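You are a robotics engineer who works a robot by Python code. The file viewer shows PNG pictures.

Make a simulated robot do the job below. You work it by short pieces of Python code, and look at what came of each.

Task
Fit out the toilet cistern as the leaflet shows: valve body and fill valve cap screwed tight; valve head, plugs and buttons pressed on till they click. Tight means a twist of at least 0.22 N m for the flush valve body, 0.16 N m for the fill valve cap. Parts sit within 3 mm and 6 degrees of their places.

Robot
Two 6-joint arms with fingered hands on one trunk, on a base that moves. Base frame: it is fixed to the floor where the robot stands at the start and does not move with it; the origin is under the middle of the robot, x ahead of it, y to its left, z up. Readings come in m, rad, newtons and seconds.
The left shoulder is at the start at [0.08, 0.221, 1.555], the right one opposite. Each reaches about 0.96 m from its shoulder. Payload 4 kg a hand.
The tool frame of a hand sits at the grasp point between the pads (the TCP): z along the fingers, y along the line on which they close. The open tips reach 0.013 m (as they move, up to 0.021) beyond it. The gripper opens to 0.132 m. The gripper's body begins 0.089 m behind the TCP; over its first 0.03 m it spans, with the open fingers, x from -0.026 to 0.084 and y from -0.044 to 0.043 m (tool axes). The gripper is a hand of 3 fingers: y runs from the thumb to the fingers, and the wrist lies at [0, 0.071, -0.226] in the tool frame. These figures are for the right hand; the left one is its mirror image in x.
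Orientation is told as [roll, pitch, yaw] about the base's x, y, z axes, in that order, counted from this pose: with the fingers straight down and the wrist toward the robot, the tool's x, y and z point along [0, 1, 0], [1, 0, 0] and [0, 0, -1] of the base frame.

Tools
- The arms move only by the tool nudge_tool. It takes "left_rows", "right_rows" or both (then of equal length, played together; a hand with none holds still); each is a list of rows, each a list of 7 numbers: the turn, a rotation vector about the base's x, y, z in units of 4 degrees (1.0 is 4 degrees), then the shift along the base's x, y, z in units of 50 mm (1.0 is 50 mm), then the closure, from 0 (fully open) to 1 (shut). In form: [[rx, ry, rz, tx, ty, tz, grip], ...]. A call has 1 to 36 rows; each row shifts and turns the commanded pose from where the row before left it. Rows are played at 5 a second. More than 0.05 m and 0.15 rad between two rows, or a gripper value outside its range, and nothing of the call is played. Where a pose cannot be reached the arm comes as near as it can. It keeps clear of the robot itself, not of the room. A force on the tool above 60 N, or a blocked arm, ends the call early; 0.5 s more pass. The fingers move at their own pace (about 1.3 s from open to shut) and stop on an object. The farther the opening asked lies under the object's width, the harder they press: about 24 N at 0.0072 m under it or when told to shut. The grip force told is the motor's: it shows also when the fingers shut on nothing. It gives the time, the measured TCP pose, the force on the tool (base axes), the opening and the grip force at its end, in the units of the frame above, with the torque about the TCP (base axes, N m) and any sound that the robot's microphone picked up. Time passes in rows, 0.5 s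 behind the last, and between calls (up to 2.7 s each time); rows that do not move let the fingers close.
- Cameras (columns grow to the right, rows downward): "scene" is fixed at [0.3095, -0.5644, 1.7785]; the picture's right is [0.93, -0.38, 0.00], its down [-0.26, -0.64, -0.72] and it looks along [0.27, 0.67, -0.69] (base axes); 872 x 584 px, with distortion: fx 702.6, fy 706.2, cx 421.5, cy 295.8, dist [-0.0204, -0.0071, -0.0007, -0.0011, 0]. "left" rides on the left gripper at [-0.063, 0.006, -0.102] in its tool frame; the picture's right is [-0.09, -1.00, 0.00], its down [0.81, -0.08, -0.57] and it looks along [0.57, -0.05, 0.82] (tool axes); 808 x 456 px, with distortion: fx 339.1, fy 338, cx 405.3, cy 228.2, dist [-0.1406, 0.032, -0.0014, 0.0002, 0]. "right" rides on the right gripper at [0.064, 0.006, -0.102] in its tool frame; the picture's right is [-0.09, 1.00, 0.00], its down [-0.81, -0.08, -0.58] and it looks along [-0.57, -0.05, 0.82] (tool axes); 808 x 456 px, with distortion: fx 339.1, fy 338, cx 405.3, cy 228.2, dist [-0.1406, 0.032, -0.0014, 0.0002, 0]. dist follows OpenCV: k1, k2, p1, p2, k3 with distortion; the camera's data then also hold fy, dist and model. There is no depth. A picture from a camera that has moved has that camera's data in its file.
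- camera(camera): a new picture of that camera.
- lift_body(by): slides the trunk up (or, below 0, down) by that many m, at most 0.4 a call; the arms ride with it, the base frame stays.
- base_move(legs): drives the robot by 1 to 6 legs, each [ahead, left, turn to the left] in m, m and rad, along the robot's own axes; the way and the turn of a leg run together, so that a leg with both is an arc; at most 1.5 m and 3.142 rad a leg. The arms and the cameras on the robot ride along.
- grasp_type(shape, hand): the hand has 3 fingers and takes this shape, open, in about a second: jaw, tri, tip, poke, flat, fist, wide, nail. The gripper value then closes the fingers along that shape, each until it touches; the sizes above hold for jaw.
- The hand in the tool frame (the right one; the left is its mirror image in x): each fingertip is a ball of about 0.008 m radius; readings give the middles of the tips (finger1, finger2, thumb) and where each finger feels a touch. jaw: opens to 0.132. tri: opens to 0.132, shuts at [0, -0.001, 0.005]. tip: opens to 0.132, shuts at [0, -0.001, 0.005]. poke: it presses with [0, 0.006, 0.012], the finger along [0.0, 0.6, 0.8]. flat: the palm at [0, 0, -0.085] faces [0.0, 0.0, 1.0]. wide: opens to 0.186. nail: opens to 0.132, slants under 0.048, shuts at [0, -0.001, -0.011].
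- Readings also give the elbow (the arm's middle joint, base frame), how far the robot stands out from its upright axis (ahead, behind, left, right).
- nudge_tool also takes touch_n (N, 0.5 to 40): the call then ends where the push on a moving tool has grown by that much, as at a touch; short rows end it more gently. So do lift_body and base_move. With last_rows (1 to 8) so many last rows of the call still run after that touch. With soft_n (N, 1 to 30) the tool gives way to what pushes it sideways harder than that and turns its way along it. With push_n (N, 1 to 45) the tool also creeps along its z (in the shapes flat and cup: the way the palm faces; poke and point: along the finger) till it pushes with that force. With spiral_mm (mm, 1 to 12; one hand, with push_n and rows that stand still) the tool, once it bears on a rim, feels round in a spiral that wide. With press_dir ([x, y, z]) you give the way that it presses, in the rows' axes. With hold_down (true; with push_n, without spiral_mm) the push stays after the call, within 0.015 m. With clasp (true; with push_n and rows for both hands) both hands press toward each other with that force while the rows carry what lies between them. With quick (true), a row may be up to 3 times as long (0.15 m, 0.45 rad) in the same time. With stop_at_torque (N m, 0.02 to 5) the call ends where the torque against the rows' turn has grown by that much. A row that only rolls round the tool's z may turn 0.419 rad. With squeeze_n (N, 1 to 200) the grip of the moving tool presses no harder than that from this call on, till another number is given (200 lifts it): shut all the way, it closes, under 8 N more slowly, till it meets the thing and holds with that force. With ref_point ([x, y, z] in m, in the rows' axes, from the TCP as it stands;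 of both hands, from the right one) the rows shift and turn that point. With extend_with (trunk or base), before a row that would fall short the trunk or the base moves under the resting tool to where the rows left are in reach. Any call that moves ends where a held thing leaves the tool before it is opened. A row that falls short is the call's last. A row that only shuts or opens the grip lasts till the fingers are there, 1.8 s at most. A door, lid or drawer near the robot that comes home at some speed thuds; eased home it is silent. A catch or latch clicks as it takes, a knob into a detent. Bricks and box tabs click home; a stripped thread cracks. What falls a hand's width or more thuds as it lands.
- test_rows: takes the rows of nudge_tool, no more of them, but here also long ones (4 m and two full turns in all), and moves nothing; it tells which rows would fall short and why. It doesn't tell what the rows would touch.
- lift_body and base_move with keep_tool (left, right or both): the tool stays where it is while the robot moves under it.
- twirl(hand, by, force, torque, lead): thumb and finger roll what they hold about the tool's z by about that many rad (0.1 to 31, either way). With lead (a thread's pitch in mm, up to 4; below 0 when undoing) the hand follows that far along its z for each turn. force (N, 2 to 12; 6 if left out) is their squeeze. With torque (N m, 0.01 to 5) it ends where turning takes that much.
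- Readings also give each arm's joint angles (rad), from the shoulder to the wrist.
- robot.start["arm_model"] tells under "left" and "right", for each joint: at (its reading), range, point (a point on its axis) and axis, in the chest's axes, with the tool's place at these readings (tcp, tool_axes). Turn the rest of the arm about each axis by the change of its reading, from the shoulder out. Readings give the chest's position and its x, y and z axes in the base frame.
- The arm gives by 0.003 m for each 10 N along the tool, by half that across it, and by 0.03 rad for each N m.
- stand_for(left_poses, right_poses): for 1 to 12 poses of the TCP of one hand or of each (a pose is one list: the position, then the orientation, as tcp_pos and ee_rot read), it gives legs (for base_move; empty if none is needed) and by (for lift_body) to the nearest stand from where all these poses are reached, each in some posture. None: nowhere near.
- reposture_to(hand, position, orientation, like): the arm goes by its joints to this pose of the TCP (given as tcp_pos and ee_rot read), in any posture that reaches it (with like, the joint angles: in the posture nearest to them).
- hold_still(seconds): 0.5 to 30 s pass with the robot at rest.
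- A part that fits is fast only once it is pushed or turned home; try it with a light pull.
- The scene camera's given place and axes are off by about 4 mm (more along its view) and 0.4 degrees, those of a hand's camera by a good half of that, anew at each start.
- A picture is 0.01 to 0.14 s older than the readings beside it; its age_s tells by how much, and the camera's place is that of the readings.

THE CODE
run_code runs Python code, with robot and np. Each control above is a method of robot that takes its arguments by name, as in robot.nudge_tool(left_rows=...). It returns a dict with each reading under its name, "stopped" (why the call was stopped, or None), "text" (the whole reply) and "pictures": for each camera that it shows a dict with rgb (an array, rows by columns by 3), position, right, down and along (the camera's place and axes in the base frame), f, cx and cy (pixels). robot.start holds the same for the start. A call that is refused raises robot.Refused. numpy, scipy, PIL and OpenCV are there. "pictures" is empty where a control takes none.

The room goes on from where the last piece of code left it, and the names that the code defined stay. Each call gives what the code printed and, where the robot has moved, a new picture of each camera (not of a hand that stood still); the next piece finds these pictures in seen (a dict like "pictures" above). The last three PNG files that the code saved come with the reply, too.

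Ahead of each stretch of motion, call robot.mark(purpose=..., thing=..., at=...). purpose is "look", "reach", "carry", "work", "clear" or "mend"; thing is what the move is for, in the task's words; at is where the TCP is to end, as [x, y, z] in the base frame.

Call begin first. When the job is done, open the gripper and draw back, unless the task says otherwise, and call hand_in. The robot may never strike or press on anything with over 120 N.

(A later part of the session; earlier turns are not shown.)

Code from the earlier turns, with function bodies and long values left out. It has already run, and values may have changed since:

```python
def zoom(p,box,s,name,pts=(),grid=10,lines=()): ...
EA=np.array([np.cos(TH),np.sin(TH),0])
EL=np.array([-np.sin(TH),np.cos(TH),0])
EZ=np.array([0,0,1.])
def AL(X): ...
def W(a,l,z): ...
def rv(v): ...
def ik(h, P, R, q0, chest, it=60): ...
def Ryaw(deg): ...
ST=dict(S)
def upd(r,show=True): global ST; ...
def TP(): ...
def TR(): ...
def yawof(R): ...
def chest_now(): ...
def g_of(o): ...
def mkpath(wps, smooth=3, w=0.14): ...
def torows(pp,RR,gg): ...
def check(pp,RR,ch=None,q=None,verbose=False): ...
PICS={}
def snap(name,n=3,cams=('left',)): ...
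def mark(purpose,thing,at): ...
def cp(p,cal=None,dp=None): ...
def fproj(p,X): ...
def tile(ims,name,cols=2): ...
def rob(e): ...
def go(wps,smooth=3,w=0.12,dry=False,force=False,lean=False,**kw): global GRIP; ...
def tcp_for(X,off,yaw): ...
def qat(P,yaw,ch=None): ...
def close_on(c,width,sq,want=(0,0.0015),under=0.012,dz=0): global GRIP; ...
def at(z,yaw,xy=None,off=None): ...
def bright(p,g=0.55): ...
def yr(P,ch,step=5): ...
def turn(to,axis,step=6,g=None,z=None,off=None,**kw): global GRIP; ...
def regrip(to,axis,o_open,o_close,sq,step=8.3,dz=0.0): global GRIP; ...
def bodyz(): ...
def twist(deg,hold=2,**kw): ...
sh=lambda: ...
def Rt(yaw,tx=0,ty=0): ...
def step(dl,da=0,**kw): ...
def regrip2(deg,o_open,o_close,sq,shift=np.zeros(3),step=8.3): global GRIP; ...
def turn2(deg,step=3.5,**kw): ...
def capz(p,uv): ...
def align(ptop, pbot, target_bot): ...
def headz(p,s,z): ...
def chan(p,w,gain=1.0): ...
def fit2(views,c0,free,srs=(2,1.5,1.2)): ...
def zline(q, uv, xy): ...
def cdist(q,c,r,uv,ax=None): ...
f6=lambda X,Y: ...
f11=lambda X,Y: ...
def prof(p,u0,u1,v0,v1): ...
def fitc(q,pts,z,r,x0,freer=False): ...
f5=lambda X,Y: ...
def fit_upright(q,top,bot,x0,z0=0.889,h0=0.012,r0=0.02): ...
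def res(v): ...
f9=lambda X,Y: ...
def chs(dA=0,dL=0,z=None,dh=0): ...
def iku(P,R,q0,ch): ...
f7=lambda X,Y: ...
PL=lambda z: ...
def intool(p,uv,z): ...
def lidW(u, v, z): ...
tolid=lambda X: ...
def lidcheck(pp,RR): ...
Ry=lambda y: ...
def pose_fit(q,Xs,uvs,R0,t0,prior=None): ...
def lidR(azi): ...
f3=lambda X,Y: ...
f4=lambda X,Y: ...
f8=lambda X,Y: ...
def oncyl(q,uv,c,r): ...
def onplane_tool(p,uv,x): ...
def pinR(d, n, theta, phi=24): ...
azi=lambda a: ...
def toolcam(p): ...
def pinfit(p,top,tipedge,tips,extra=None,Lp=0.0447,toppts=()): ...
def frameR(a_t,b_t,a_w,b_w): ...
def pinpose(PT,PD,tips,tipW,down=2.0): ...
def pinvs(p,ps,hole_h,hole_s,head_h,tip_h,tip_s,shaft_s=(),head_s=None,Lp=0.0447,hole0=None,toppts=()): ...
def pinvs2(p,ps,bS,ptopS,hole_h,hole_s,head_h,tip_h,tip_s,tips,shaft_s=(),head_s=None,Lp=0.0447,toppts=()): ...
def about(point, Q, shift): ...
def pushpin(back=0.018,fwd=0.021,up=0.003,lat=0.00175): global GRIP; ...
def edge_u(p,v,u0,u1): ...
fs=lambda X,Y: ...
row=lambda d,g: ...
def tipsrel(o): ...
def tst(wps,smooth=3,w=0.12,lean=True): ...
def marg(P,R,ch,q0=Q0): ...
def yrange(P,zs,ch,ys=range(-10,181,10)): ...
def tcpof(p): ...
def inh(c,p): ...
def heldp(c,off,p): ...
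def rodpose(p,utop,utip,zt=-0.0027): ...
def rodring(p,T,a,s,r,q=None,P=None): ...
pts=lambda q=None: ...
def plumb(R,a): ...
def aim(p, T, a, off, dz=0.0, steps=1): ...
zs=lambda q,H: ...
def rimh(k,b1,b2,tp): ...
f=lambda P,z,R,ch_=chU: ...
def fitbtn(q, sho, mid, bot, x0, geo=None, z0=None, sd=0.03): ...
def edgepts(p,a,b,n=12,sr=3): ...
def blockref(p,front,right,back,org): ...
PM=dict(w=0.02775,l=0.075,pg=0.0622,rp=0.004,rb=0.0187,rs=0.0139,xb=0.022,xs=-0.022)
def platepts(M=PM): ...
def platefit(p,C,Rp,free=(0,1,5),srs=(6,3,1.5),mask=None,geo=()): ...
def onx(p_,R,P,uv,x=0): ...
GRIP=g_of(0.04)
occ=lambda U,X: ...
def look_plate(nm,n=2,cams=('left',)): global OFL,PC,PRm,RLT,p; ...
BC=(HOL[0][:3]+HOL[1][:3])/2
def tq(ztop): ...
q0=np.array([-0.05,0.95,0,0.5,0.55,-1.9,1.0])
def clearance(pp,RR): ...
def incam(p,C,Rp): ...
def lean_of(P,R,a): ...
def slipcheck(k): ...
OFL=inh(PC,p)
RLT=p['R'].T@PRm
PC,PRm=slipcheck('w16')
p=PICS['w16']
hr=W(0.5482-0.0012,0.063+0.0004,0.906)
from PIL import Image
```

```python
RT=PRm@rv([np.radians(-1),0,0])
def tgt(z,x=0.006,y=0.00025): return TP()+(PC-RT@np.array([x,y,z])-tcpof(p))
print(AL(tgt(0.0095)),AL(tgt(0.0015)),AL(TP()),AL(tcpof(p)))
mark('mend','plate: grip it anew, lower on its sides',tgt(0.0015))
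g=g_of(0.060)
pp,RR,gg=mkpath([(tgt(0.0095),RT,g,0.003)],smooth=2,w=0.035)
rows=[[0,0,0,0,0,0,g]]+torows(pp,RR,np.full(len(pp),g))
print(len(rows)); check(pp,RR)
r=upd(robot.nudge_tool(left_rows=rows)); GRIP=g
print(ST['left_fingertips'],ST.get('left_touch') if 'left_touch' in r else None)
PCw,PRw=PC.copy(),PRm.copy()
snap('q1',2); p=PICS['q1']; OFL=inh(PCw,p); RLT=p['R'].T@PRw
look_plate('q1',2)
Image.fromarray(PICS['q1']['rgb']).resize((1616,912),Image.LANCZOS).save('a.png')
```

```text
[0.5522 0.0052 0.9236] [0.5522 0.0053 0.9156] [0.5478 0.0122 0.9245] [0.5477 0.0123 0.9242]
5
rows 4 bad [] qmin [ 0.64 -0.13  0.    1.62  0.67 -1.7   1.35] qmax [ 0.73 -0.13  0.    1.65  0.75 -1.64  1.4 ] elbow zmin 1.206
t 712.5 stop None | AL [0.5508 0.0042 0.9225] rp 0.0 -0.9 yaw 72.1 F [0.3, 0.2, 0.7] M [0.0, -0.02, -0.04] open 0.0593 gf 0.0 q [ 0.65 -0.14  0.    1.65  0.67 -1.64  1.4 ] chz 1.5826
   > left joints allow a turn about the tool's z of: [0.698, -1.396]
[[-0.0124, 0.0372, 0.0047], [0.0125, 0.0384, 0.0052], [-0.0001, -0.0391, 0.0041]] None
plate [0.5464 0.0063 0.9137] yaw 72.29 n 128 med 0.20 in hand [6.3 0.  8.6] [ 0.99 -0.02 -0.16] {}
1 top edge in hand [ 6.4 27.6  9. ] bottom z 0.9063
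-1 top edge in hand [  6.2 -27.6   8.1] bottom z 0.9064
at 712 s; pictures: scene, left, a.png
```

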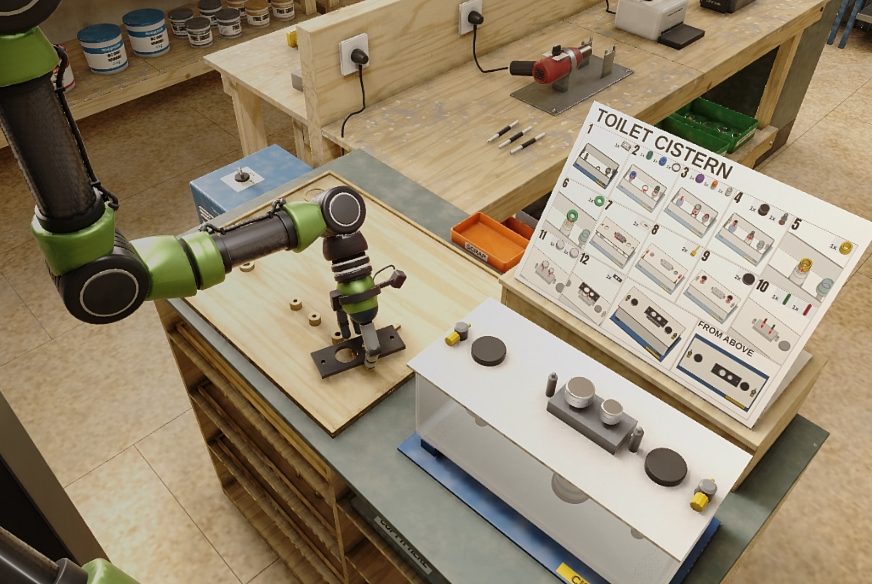

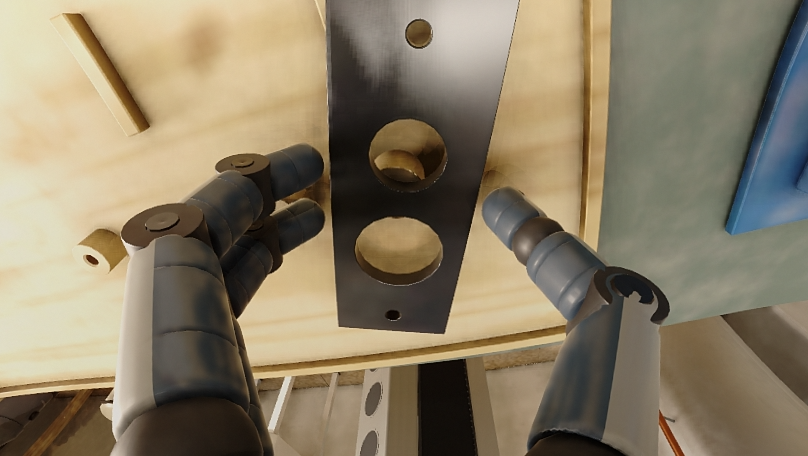

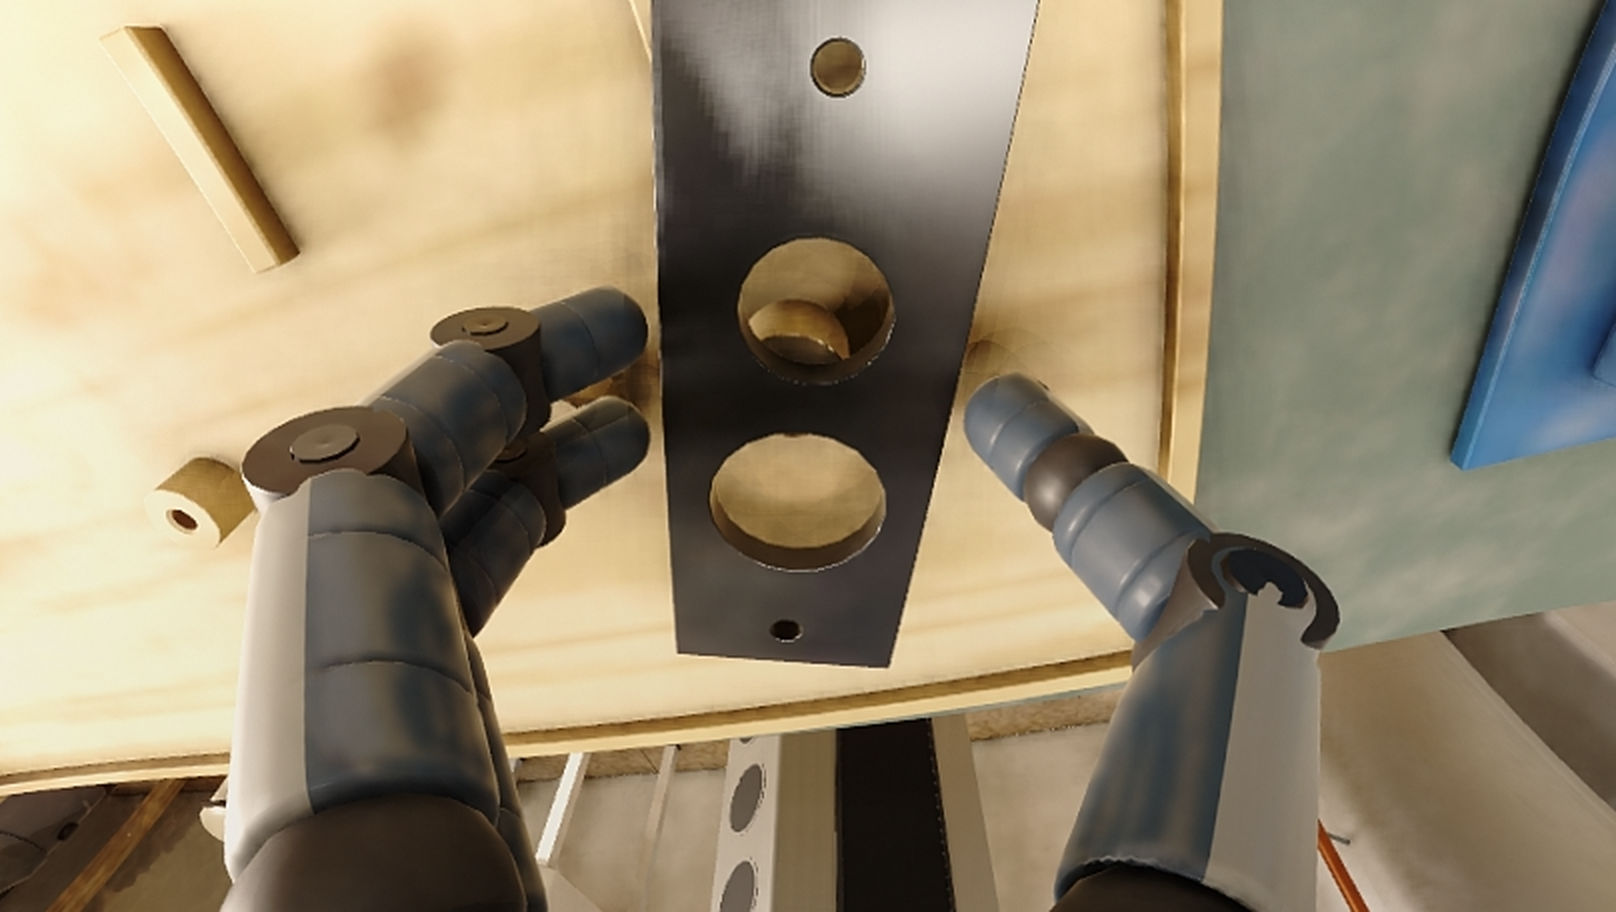

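```python
d=np.array([0,0,-0.007])
r=upd(robot.nudge_tool(left_rows=[row(d/4,GRIP)]*4,touch_n=2.5))
print(ST['left_fingertips'],r.get('left_touch'))
PCw,PRw=PC.copy(),PRm.copy()
snap('q2',2); p=PICS['q2']; OFL=inh(PCw,p); RLT=p['R'].T@PRw
look_plate('q2',2)
```

```text
t 713.9 stop None | AL [0.5525 0.005  0.9158] rp -0.1 -1.1 yaw 72.2 F [0.6, 0.3, 0.1] M [0.0, 0.01, -0.01] open 0.0593 gf 0.0 q [ 0.65 -0.13  0.    1.63  0.67 -1.62  1.39] chz 1.5826
   > left joints allow a turn about the tool's z of: [0.698, -1.396]
[[-0.0124, 0.0372, 0.0047], [0.0125, 0.0384, 0.0052], [-0.0001, -0.0391, 0.0041]] None
plate [0.5459 0.006  0.9125] yaw 72.34 n 128 med 0.19 in hand [ 6.2 -0.2  1.9] [ 1.27  0.01 -0.15] {}
1 top edge in hand [ 6.3 27.4  2.5] bottom z 0.9052
-1 top edge in hand [  6.1 -27.8   1.3] bottom z 0.9053
at 714 s; pictures: scene, left
```

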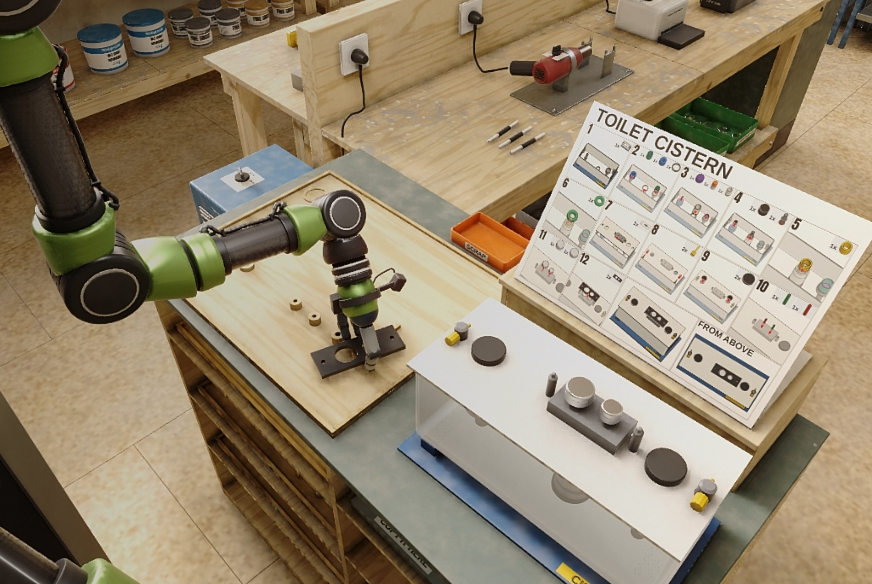

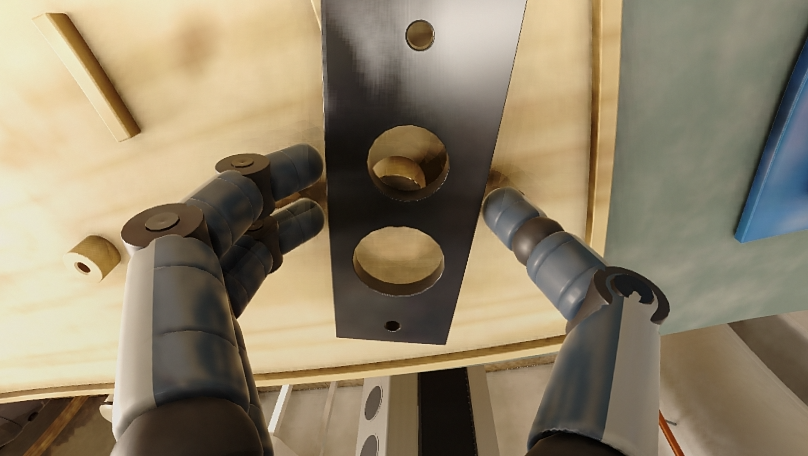

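```python
g=g_of(0.042)
r=upd(robot.nudge_tool(left_rows=[[0,0,0,0,0,0,g]]*2,squeeze_n=10)); GRIP=g
print(ST['left_fingertips'],r.get('left_touch'))
look_plate('q3',2)
ref=incam(p,PC,PRm)
```

```text
t 715.0 stop None | AL [0.5524 0.0049 0.9155] rp -0.1 -1.1 yaw 72.2 F [-0.2, 0.5, 0.1] M [0.03, 0.0, 0.01] open 0.052 gf 10.1 q [ 0.65 -0.13  0.    1.63  0.67 -1.62  1.39] chz 1.5826
   > left_mean force: [-0.01, -0.1, 0.06]
   > left_touch: [[-0.0127, 0.0277, 0.0057], [0.0115, 0.0275, 0.0051], [-0.0003, -0.0285, 0.0034]]
   > left joints allow a turn about the tool's z of: [0.698, -1.396]
[[-0.0119, 0.0342, 0.005], [0.0124, 0.0343, 0.0056], [-0.0005, -0.0336, 0.0034]] [[-0.0127, 0.0277, 0.0057], [0.0115, 0.0275, 0.0051], [-0.0003, -0.0285, 0.0034]]
plate [0.5458 0.0062 0.9128] yaw 72.25 n 132 med 0.20 in hand [6.2 0.1 1.2] [ 1.54  0.16 -0.05] {}
1 top edge in hand [ 6.2 27.7  2. ] bottom z 0.9053
-1 top edge in hand [  6.2 -27.5   0.5] bottom z 0.9057
at 715 s; pictures: scene, left
```

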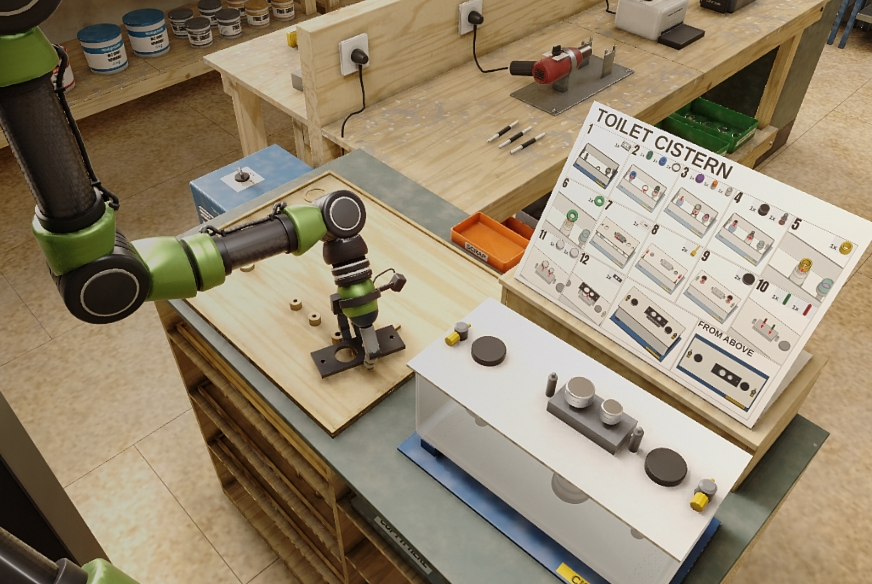

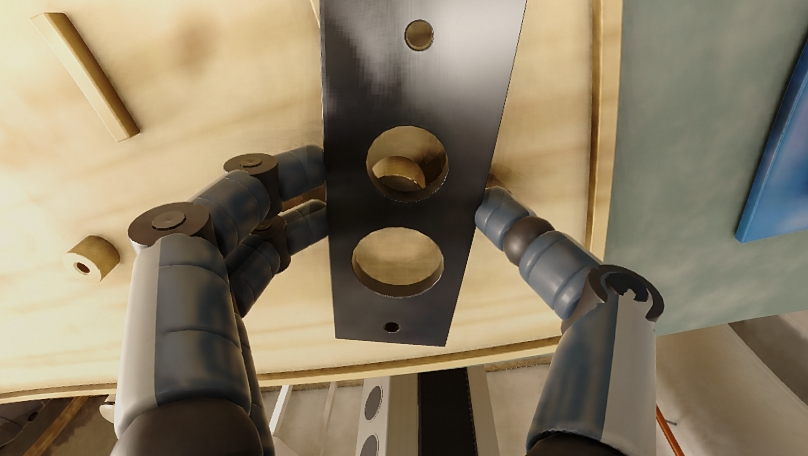

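```python
RQ=Ryaw(3.3)@RLT.T
print(AL(tq(1.124)),yawof(RQ),sh())
H=tq(1.1245)
P1=W(0.565,-0.05,1.14); P2=W(0.575,-0.24,1.15); P3=H+0.07*EL-0.006*EA+0.02*EZ
P0=TP()+np.array([0,0,0.04]); P0b=W(0.556,-0.005,1.06)
wps=[(P0,None,None,0.015),(P0b,lean_of(P0b,Ryaw(70),6),None,0.035),(P1,lean_of(P1,Ryaw(64),12),None,0.035),(P2,lean_of(P2,Ryaw(44),6),None,0.035),(P3,lean_of(P3,Ryaw(19)@RLT.T,2.5),None,0.03),(H,RQ,None,0.015)]
t=tst(wps,smooth=4,w=0.09,lean=False)
pp,RR,gg=go(wps,smooth=4,w=0.09,dry=True); clearance(pp,RR)
```

```text
[ 0.5986 -0.4054  1.1252] 3.249903873344593 [0.2474 0.1136 1.5826]
rows 27 bad [18, 19, 20, 21, 22, 23, 24] qmin [-0.11 -0.16  0.    0.7   0.58 -2.01  1.08] qmax [ 0.64  0.9   0.    2.19  0.79 -1.62  1.77] elbow zmin 1.206
left hand would fall short: row 18, 19, 20 (row 18: joint 5 at its end (1 is at the shoulder); short by 0.009 m and 0.052 rad; another posture of the arm reaches the last pose; with extend_with the robot looks for a place from which the rows are in reach)
left fingertips at the last pose, as now bent (base frame): [[0.742, -0.153, 1.122], [0.732, -0.131, 1.122], [0.675, -0.17, 1.122]]
rows 27 bad [18, 19, 20, 21, 22, 23, 24] qmin [-0.11 -0.16  0.    0.7   0.58 -2.01  1.08] qmax [ 0.64  0.9   0.    2.19  0.79 -1.62  1.77] elbow zmin 1.206
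max turn 0.088
clearance [99, 99, 99, 99, 99, 99, 99, 99, 99, 99, 99, 99, 55, 52, 50, 48, 48, 40, 33, 30, 27, 24, 20, 16, 12, 9, 7, 6]
at 715 s; pictures: scene
```

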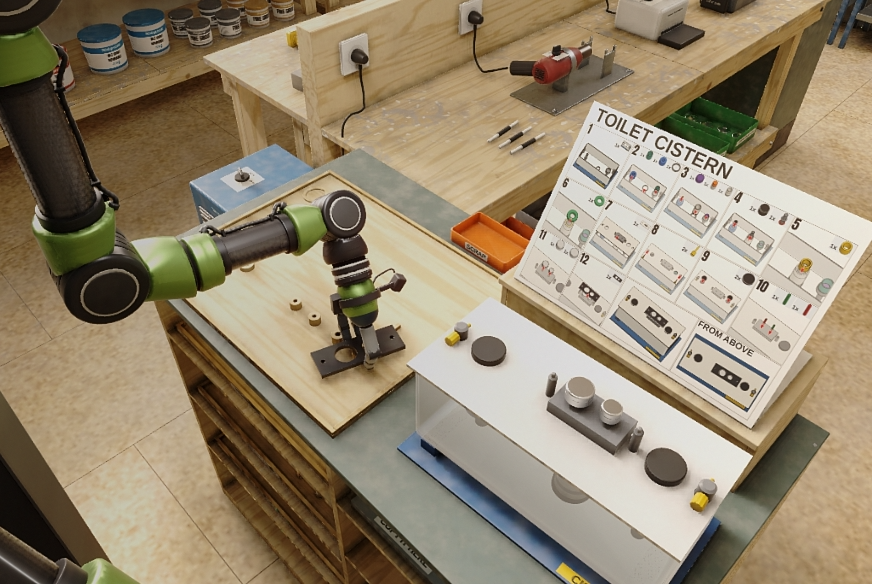

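```python
P1=W(0.565,-0.05,1.135); P2=W(0.58,-0.24,1.14); P3=H+0.06*EL-0.004*EA+0.014*EZ
wps=[(P0,None,None,0.015),(P0b,lean_of(P0b,Ryaw(70),6),None,0.035),(P1,lean_of(P1,Ryaw(64),13),None,0.035),(P2,lean_of(P2,Ryaw(44),10),None,0.035),(P3,lean_of(P3,Ryaw(17)@RLT.T,5),None,0.03),(H,RQ,None,0.015)]
t=tst(wps,smooth=4,w=0.09,lean=False)
pp,RR,gg=go(wps,smooth=4,w=0.09,dry=True); clearance(pp,RR)
check(pp,RR,verbose=True)
for z in (1.1245,1.115,1.105): print(z,iku(tq(z),RQ,np.array([-0.1,0.9,0,0.7,0.6,-1.98,1.1]),chest_now()))
```

```text
rows 27 bad [20, 21, 22, 23, 24] qmin [-0.11 -0.16  0.    0.69  0.58 -2.01  1.07] qmax [ 0.64  0.9   0.    2.19  0.78 -1.62  1.71] elbow zmin 1.206
left hand would fall short: row 21 (row 21: joint 5 at its end (1 is at the shoulder); short by 0.016 m and 0.087 rad; another posture of the arm reaches the last pose; with extend_with the robot looks for a place from which the rows are in reach)
left fingertips at the last pose, as now bent (base frame): [[0.742, -0.153, 1.122], [0.732, -0.131, 1.122], [0.675, -0.171, 1.121]]
rows 27 bad [20, 21, 22, 23, 24] qmin [-0.11 -0.16  0.    0.69  0.58 -2.01  1.07] qmax [ 0.64  0.9   0.    2.19  0.78 -1.62  1.71] elbow zmin 1.206
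max turn 0.086
clearance [99, 99, 99, 99, 99, 99, 99, 99, 99, 99, 99, 99, 49, 44, 40, 36, 34, 34, 29, 25, 22, 20, 16, 13, 10, 8, 7, 6]
rows 27 bad [20, 21, 22, 23, 24] qmin [-0.11 -0.16  0.    0.69  0.58 -2.01  1.07] qmax [ 0.64  0.9   0.    2.19  0.78 -1.62  1.71] elbow zmin 1.206
[[ 0.64 -0.13  0.    1.62  0.67 -1.62  1.39]
 [ 0.64 -0.13  0.    1.63  0.67 -1.63  1.39]
 [ 0.64 -0.13  0.    1.66  0.67 -1.64  1.41]
 [ 0.64 -0.14  0.    1.7   0.67 -1.67  1.43]
 [ 0.64 -0.14  0.    1.76  0.67 -1.71  1.47]
 [ 0.64 -0.15  0.    1.84  0.69 -1.76  1.49]
 [ 0.64 -0.16  0.    1.93  0.71 -1.8   1.52]
 [ 0.63 -0.16  0.    2.02  0.73 -1.85  1.56]
 [ 0.61 -0.15  0.    2.1   0.76 -1.89  1.59]
 [ 0.57 -0.13  0.    2.16  0.77 -1.91  1.62]
 [ 0.51 -0.11  0.    2.19  0.78 -1.9   1.64]
 [ 0.44 -0.05  0.    2.16  0.78 -1.92  1.68]
 [ 0.36  0.01  0.    2.11  0.78 -1.92  1.7 ]
 [ 0.29  0.07  0.    2.05  0.78 -1.92  1.71]
 [ 0.22  0.14  0.    1.97  0.77 -1.92  1.71]
 [ 0.17  0.2   0.    1.89  0.77 -1.91  1.7 ]
 [ 0.12  0.27  0.    1.8   0.77 -1.92  1.67]
 [ 0.08  0.33  0.    1.71  0.76 -1.95  1.63]
 [ 0.05  0.39  0.    1.62  0.75 -1.97  1.57]
 [ 0.02  0.45  0.    1.53  0.74 -2.    1.51]
 [-0.    0.52  0.    1.43  0.72 -2.01  1.45]
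 [-0.03  0.58  0.    1.32  0.69 -2.01  1.37]
 [-0.05  0.64  0.    1.21  0.67 -2.01  1.31]
 [-0.07  0.7   0.    1.09  0.65 -2.01  1.26]
 [-0.08  0.77  0.    0.96  0.63 -2.01  1.19]
 [-0.1   0.83  0.    0.84  0.61 -2.    1.14]
 [-0.11  0.88  0.    0.75  0.59 -1.98  1.1 ]
 [-0.11  0.9   0.    0.69  0.58 -1.96  1.07]]
1.1245 (array([-0.1096,  0.9037,  0.    ,  0.6933,  0.5808, -1.9638,  1.0741]), True)
1.115 (array([-0.1096,  0.9094,  0.    ,  0.6544,  0.5737, -1.9358,  1.0548]), True)
1.105 (array([-0.1096,  0.9179,  0.    ,  0.6087,  0.5664, -1.9044,  1.0334]), True)
at 715 s; pictures: scene
```

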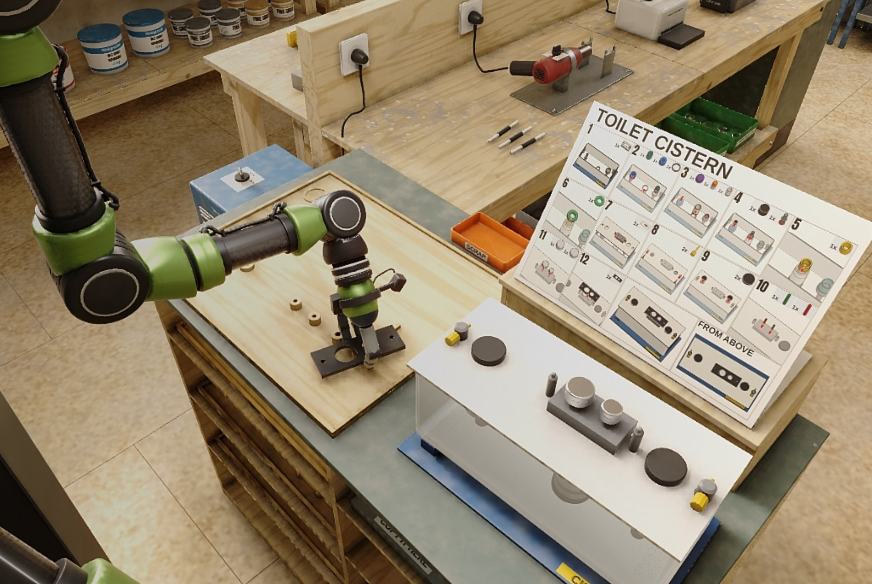

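```python
import io,contextlib
best=[]
for l2 in (10,13):
  for l3 in (7,9,11):
    for y3 in (17,22):
      for dl,dz in ((0.06,0.016),(0.045,0.014),(0.08,0.02)):
        P3=H+dl*EL-0.002*EA+dz*EZ
        w_=[(P0,None,None,0.015),(P0b,lean_of(P0b,Ryaw(70),6),None,0.035),(P1,lean_of(P1,Ryaw(64),13),None,0.035),(P2,lean_of(P2,Ryaw(44),l2),None,0.035),(P3,lean_of(P3,Ryaw(y3)@RLT.T,l3),None,0.03),(H,RQ,None,0.015)]
        pp,RR,gg=mkpath(w_,4,0.09)
        q=np.array(ST['left_joint angles']); Q=[]
        for i in range(len(pp)):
            q,ok=ik('left',pp[i],RR[i],q,chest_now(),30); Q.append(q.copy())
        f=io.StringIO()
        with contextlib.redirect_stdout(f): clearance(pp,RR)
        c=eval(f.getvalue()[10:])
        print(l2,l3,y3,dl,dz,np.array(Q)[:,5].min().round(3),c[-10:])
```

```text
10 7 17 0.06 0.016 -2.007 [31, 27, 24, 21, 18, 14, 10, 8, 7, 6]
10 7 17 0.045 0.014 -2.001 [33, 28, 25, 22, 18, 14, 11, 8, 7, 6]
10 7 17 0.08 0.02 -2.007 [30, 28, 25, 22, 18, 14, 10, 8, 7, 6]
10 7 22 0.06 0.016 -2.001 [34, 29, 25, 21, 18, 14, 10, 8, 7, 6]
10 7 22 0.045 0.014 -1.986 [32, 29, 24, 20, 16, 13, 10, 8, 7, 6]
10 7 22 0.08 0.02 -2.007 [32, 29, 25, 22, 18, 14, 10, 8, 7, 6]
10 9 17 0.06 0.016 -2.007 [32, 28, 25, 21, 17, 13, 10, 8, 7, 6]
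10 9 17 0.045 0.014 -1.998 [32, 29, 25, 22, 18, 13, 10, 8, 7, 6]
10 9 17 0.08 0.02 -2.007 [31, 29, 26, 22, 18, 14, 10, 8, 7, 6]
10 9 22 0.06 0.016 -1.999 [33, 30, 25, 22, 17, 13, 10, 8, 7, 6]
10 9 22 0.045 0.014 -1.984 [32, 29, 24, 20, 15, 12, 9, 7, 7, 6]
10 9 22 0.08 0.02 -2.007 [33, 30, 26, 22, 18, 14, 10, 8, 7, 6]
10 11 17 0.06 0.016 -2.007 [32, 29, 25, 21, 17, 13, 10, 8, 7, 6]
10 11 17 0.045 0.014 -1.995 [32, 30, 26, 21, 16, 12, 9, 7, 7, 6]
10 11 17 0.08 0.02 -2.007 [32, 30, 26, 22, 17, 13, 10, 8, 7, 6]
10 11 22 0.06 0.016 -1.996 [32, 30, 26, 21, 17, 13, 9, 8, 7, 6]
10 11 22 0.045 0.014 -1.982 [32, 28, 23, 18, 14, 11, 8, 7, 6, 6]
10 11 22 0.08 0.02 -2.007 [34, 30, 26, 22, 17, 13, 10, 8, 7, 6]
13 7 17 0.06 0.016 -2.007 [33, 28, 25, 21, 18, 14, 10, 8, 7, 6]
13 7 17 0.045 0.014 -2.001 [30, 30, 25, 22, 18, 14, 11, 8, 7, 6]
13 7 17 0.08 0.02 -2.007 [31, 29, 25, 22, 18, 14, 10, 8, 7, 6]
13 7 22 0.06 0.016 -2.001 [31, 30, 25, 21, 18, 14, 10, 8, 7, 6]
13 7 22 0.045 0.014 -1.986 [29, 31, 25, 20, 16, 13, 10, 8, 7, 6]
13 7 22 0.08 0.02 -2.007 [33, 29, 25, 22, 18, 14, 10, 8, 7, 6]
13 9 17 0.06 0.016 -2.007 [32, 29, 25, 21, 17, 13, 10, 8, 7, 6]
13 9 17 0.045 0.014 -1.998 [29, 31, 26, 22, 18, 13, 10, 8, 7, 6]
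13 9 17 0.08 0.02 -2.007 [32, 30, 26, 22, 18, 14, 10, 8, 7, 6]
13 9 22 0.06 0.016 -1.999 [30, 30, 26, 22, 17, 13, 10, 8, 7, 6]
13 9 22 0.045 0.014 -1.983 [29, 31, 25, 20, 16, 12, 9, 7, 7, 6]
13 9 22 0.08 0.02 -2.007 [34, 30, 26, 22, 18, 14, 10, 8, 7, 6]
13 11 17 0.06 0.016 -2.007 [30, 31, 26, 22, 18, 13, 10, 8, 7, 6]
13 11 17 0.045 0.014 -1.995 [29, 30, 26, 21, 16, 12, 9, 7, 7, 6]
13 11 17 0.08 0.02 -2.007 [33, 30, 26, 22, 17, 13, 10, 8, 7, 6]
13 11 22 0.06 0.016 -1.996 [30, 31, 26, 21, 17, 13, 9, 8, 7, 6]
13 11 22 0.045 0.014 -1.982 [29, 29, 23, 18, 14, 11, 8, 7, 6, 6]
13 11 22 0.08 0.02 -2.007 [34, 31, 26, 22, 17, 13, 10, 8, 7, 6]
at 715 s; pictures: none, as the robot has not moved
```

```python
mark('carry','plate',H)
r=go([(TP()+np.array([0,0,0.025]),None,None,0.008)],smooth=2)
snap('q4',2); slipcheck('q4')
print(ST['left_fingertips'],r.get('left_touch'))
```

```text
rows 5 bad [] qmin [ 0.64 -0.14  0.    1.62  0.67 -1.68  1.39] qmax [ 0.64 -0.13  0.    1.71  0.67 -1.62  1.43] elbow zmin 1.206
t 716.4 stop None | AL [0.5523 0.0041 0.9402] rp -0.1 -1.1 yaw 72.2 F [0.8, -0.4, 0.0] M [-0.02, 0.03, -0.03] open 0.052 gf 9.9 q [ 0.65 -0.14  0.    1.71  0.67 -1.68  1.43] chz 1.5826
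   > left_touch: [[-0.0122, 0.0273, 0.005], [0.0111, 0.0278, 0.0051], [-0.0003, -0.0279, 0.0043]]
   > left joints allow a turn about the tool's z of: [0.524, -1.396]
plate [0.5469 0.007  0.9391] yaw 72.24 n 132 med 0.19 in hand [6.1 0.  1.1] [ 1.38  0.41 -0.05] {}
q4 shift [-0.1  -0.07 -0.15] turn [-0.18  0.23 -0.01]
[[-0.0119, 0.0342, 0.005], [0.0124, 0.0343, 0.0056], [-0.0005, -0.0336, 0.0034]] [[-0.0122, 0.0273, 0.005], [0.0111, 0.0278, 0.0051], [-0.0003, -0.0279, 0.0043]]
at 716 s; pictures: scene, left
```

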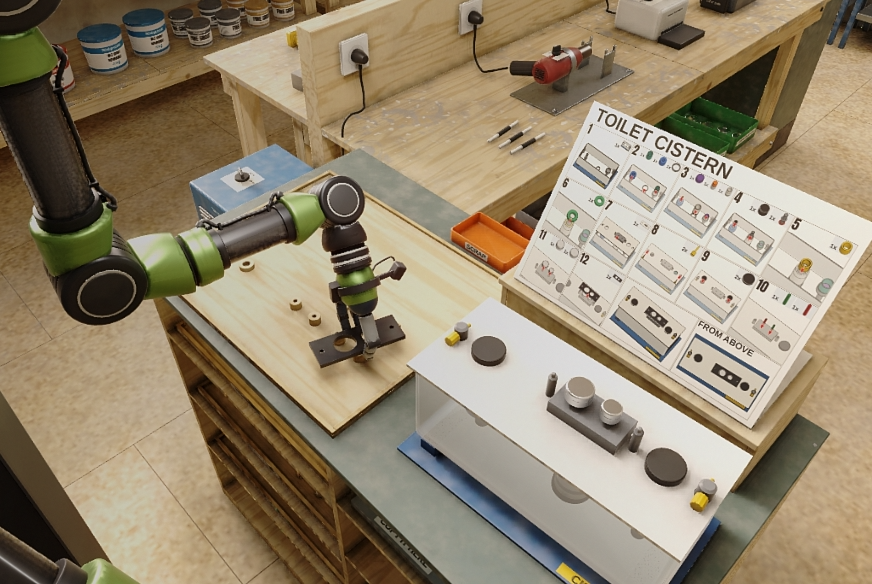

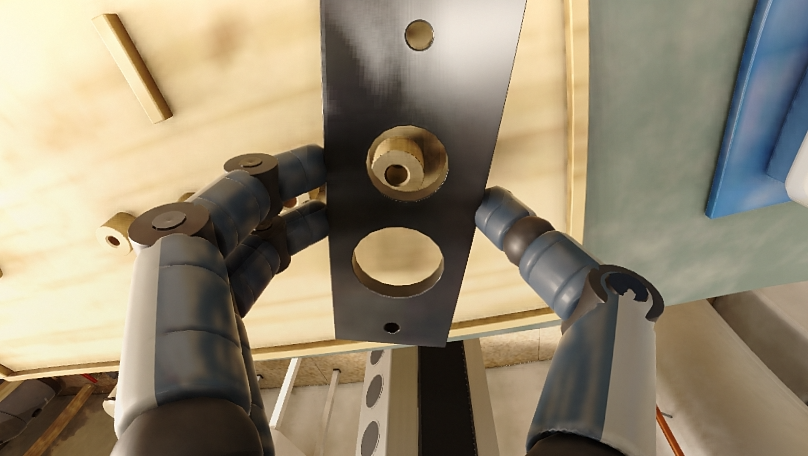

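```python
look_plate('q4',2); ref=incam(p,PC,PRm)
RQ=Ryaw(3.3)@RLT.T; H=tq(1.1245)
P3=H+0.045*EL-0.002*EA+0.016*EZ
P0b=W(0.556,-0.005,1.06)
wps=[(P0b,lean_of(P0b,Ryaw(70),6),None,0.03),(P1,lean_of(P1,Ryaw(64),13),None,0.035),(P2,lean_of(P2,Ryaw(44),11),None,0.035),(P3,lean_of(P3,Ryaw(22)@RLT.T,8),None,0.03),(H,RQ,None,0.015)]
t=tst(wps,smooth=4,w=0.09,lean=False)
pp,RR,gg=go(wps,smooth=4,w=0.09,dry=True); clearance(pp,RR)
assert 'every row' in t
mark('carry','plate',H)
r=go(wps,smooth=4,w=0.09)
print(r.get('left_touch'))
snap('q5',3,cams=('left','scene')); slipcheck('q5')
Image.fromarray(PICS['q5']['rgb']).resize((1616,912),Image.LANCZOS).save('a.png')
```

```text
plate [0.5469 0.007  0.9391] yaw 72.24 n 132 med 0.18 in hand [6.1 0.  1.1] [ 1.38  0.41 -0.05] {}
1 top edge in hand [ 6.2 27.6  1.7] bottom z 0.9317
-1 top edge in hand [  6.1 -27.6   0.4] bottom z 0.9319
rows 24 bad [] qmin [-0.11 -0.16  0.    0.7   0.58 -1.99  1.07] qmax [ 0.64  0.9   0.    2.18  0.78 -1.67  1.7 ] elbow zmin 1.206
every row is in reach
left fingertips at the last pose, as now bent (base frame): [[0.742, -0.152, 1.122], [0.732, -0.13, 1.122], [0.675, -0.17, 1.122]]
rows 24 bad [] qmin [-0.11 -0.16  0.    0.7   0.58 -1.99  1.07] qmax [ 0.64  0.9   0.    2.18  0.78 -1.67  1.7 ] elbow zmin 1.206
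max turn 0.087
clearance [99, 99, 99, 99, 99, 99, 99, 99, 99, 99, 52, 45, 41, 36, 34, 32, 29, 25, 21, 17, 14, 10, 8, 7, 6]
rows 24 bad [] qmin [-0.11 -0.16  0.    0.7   0.58 -1.99  1.07] qmax [ 0.64  0.9   0.    2.18  0.78 -1.67  1.7 ] elbow zmin 1.206
t 722.7 stop None | AL [ 0.5988 -0.404   1.1274] rp -0.2 -1.2 yaw 3.0 F [0.6, 0.1, -0.6] M [-0.03, 0.05, 0.05] open 0.0517 gf 10.0 q [-0.11  0.88  0.    0.74  0.59 -1.99  1.09] chz 1.584
   > left_touch: [[-0.0124, 0.0281, 0.0052], [0.0107, 0.0275, 0.0053], [-0.0001, -0.0278, 0.004]]
   > left joints allow a turn about the tool's z of: [0.175, -1.92]
[[-0.0124, 0.0281, 0.0052], [0.0107, 0.0275, 0.0053], [-0.0001, -0.0278, 0.004]]
plate [ 0.5992 -0.3979  1.1255] yaw 3.23 n 131 med 0.28 in hand [6.2 0.6 1.4] [ 2.26  0.32 -0.19] {}
q5 shift [0.24 0.2  0.16] turn [ 1.1   0.03 -0.08]
at 723 s; pictures: scene, left, a.png
```

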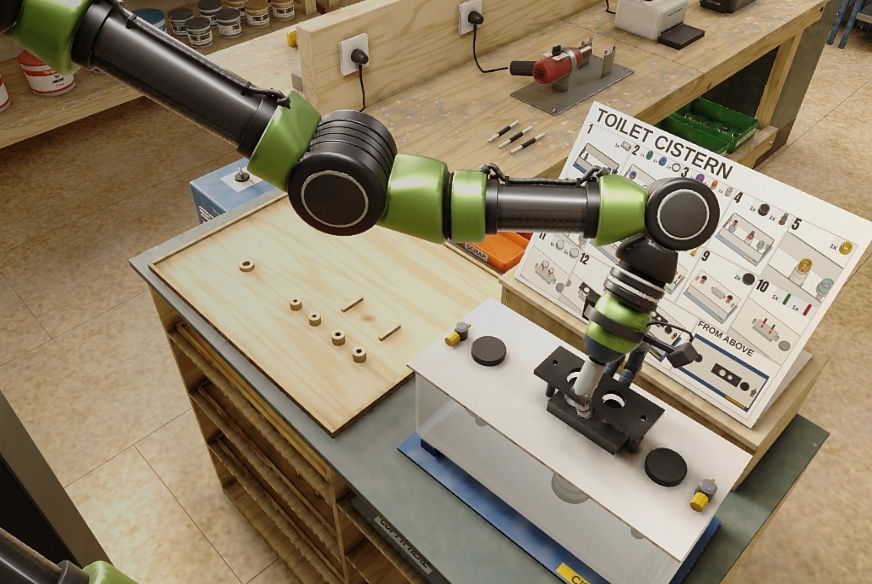

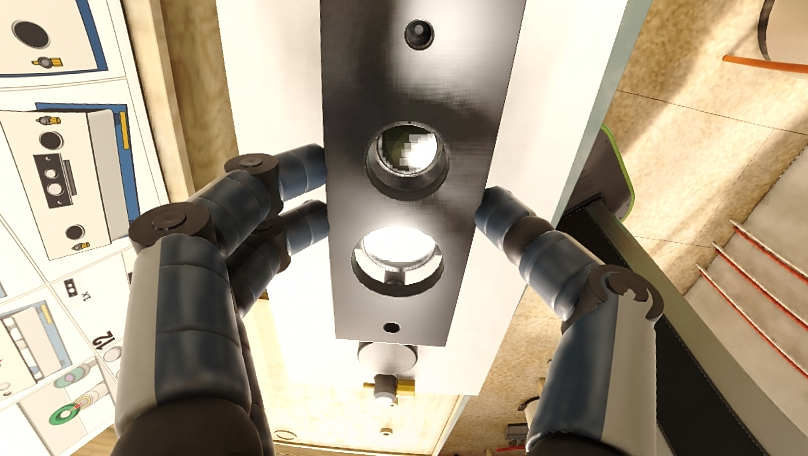

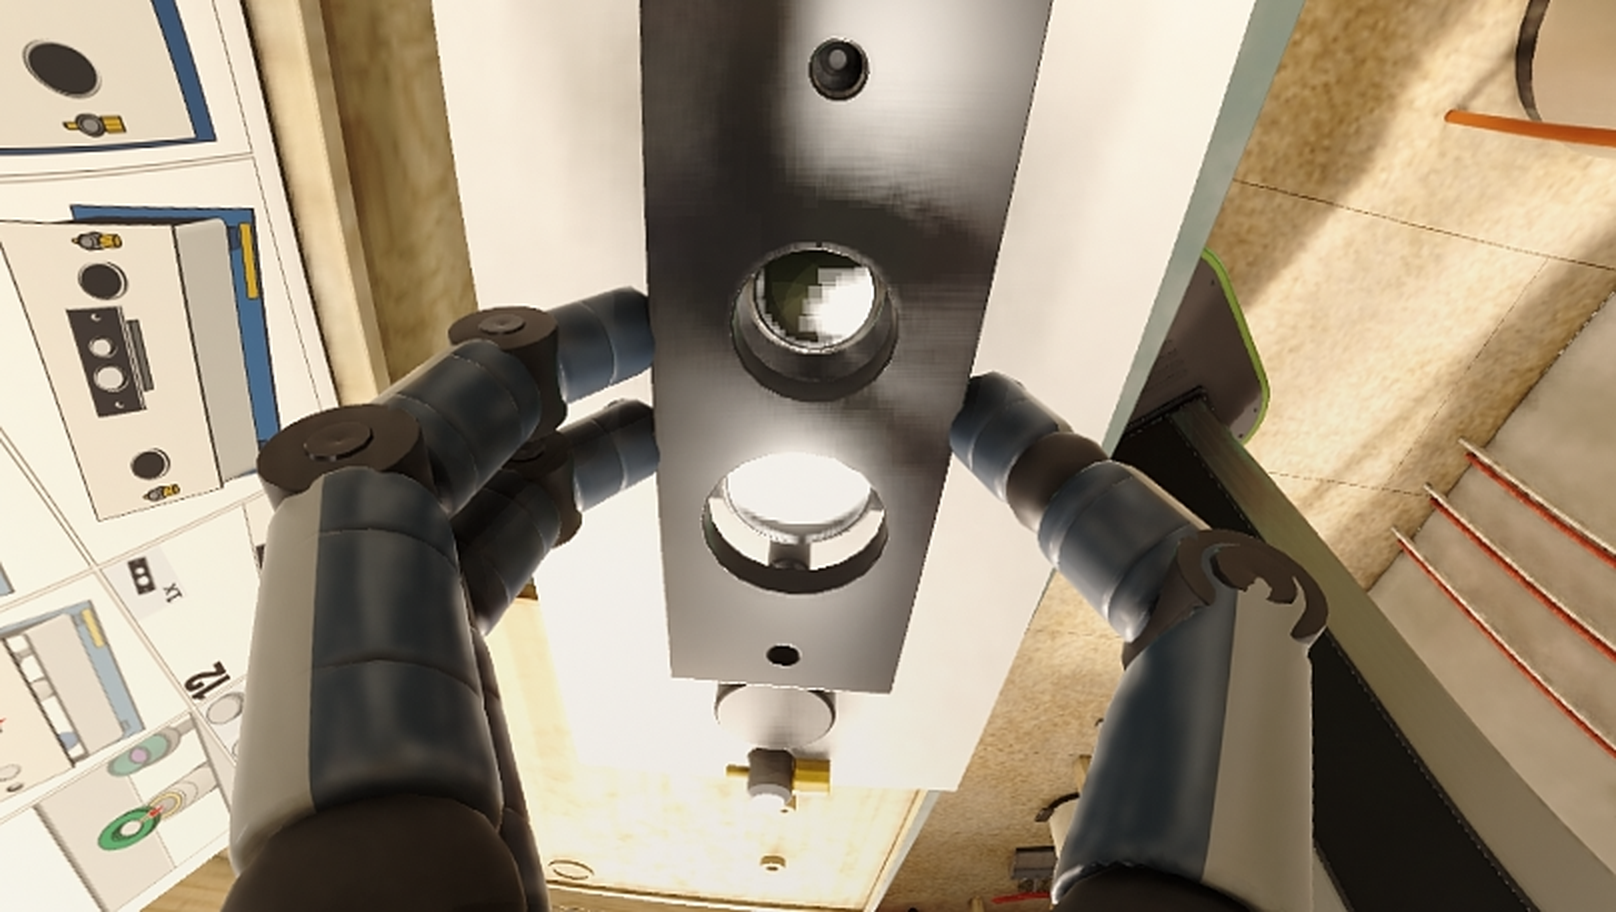

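```python
p=PICS['q5']; q=cp(p)
C0,R0=tcpof(p)+p['R']@OFL,p['R']@RLT
X,Tn,tag=platepts()
print(PM)
U=fproj(q,C0+X@R0.T)
ims=[zoom(p,(395,10,445,60),14,None,pts=list(U),grid=10),zoom(p,(355,110,460,210),6.8,None,pts=list(U),grid=10),zoom(p,(345,215,450,305),6.8,None,pts=list(U),grid=10),zoom(p,(325,300,460,400),5.2,None,pts=list(U),grid=10)]
tile(ims,'a.png')
pb=dict(p); pb['rgb']=(255*(p['rgb']/255.)**0.55).astype(np.uint8)
ims=[zoom(pb,(395,10,445,60),14,None,grid=10),zoom(pb,(355,110,460,210),6.8,None,grid=10),zoom(p,(345,215,450,305),6.8,None,grid=10),zoom(PICS['q5_scene'],(520,330,680,470),4.4,None,grid=20)]
tile(ims,'b.png')
```

```text
{'w': 0.0276, 'l': 0.0742, 'pg': 0.0614, 'rp': 0.0037, 'rb': 0.01855, 'rs': 0.01348, 'xb': 0.0217, 'xs': -0.0219}
at 723 s; pictures: a.png, b.png
```

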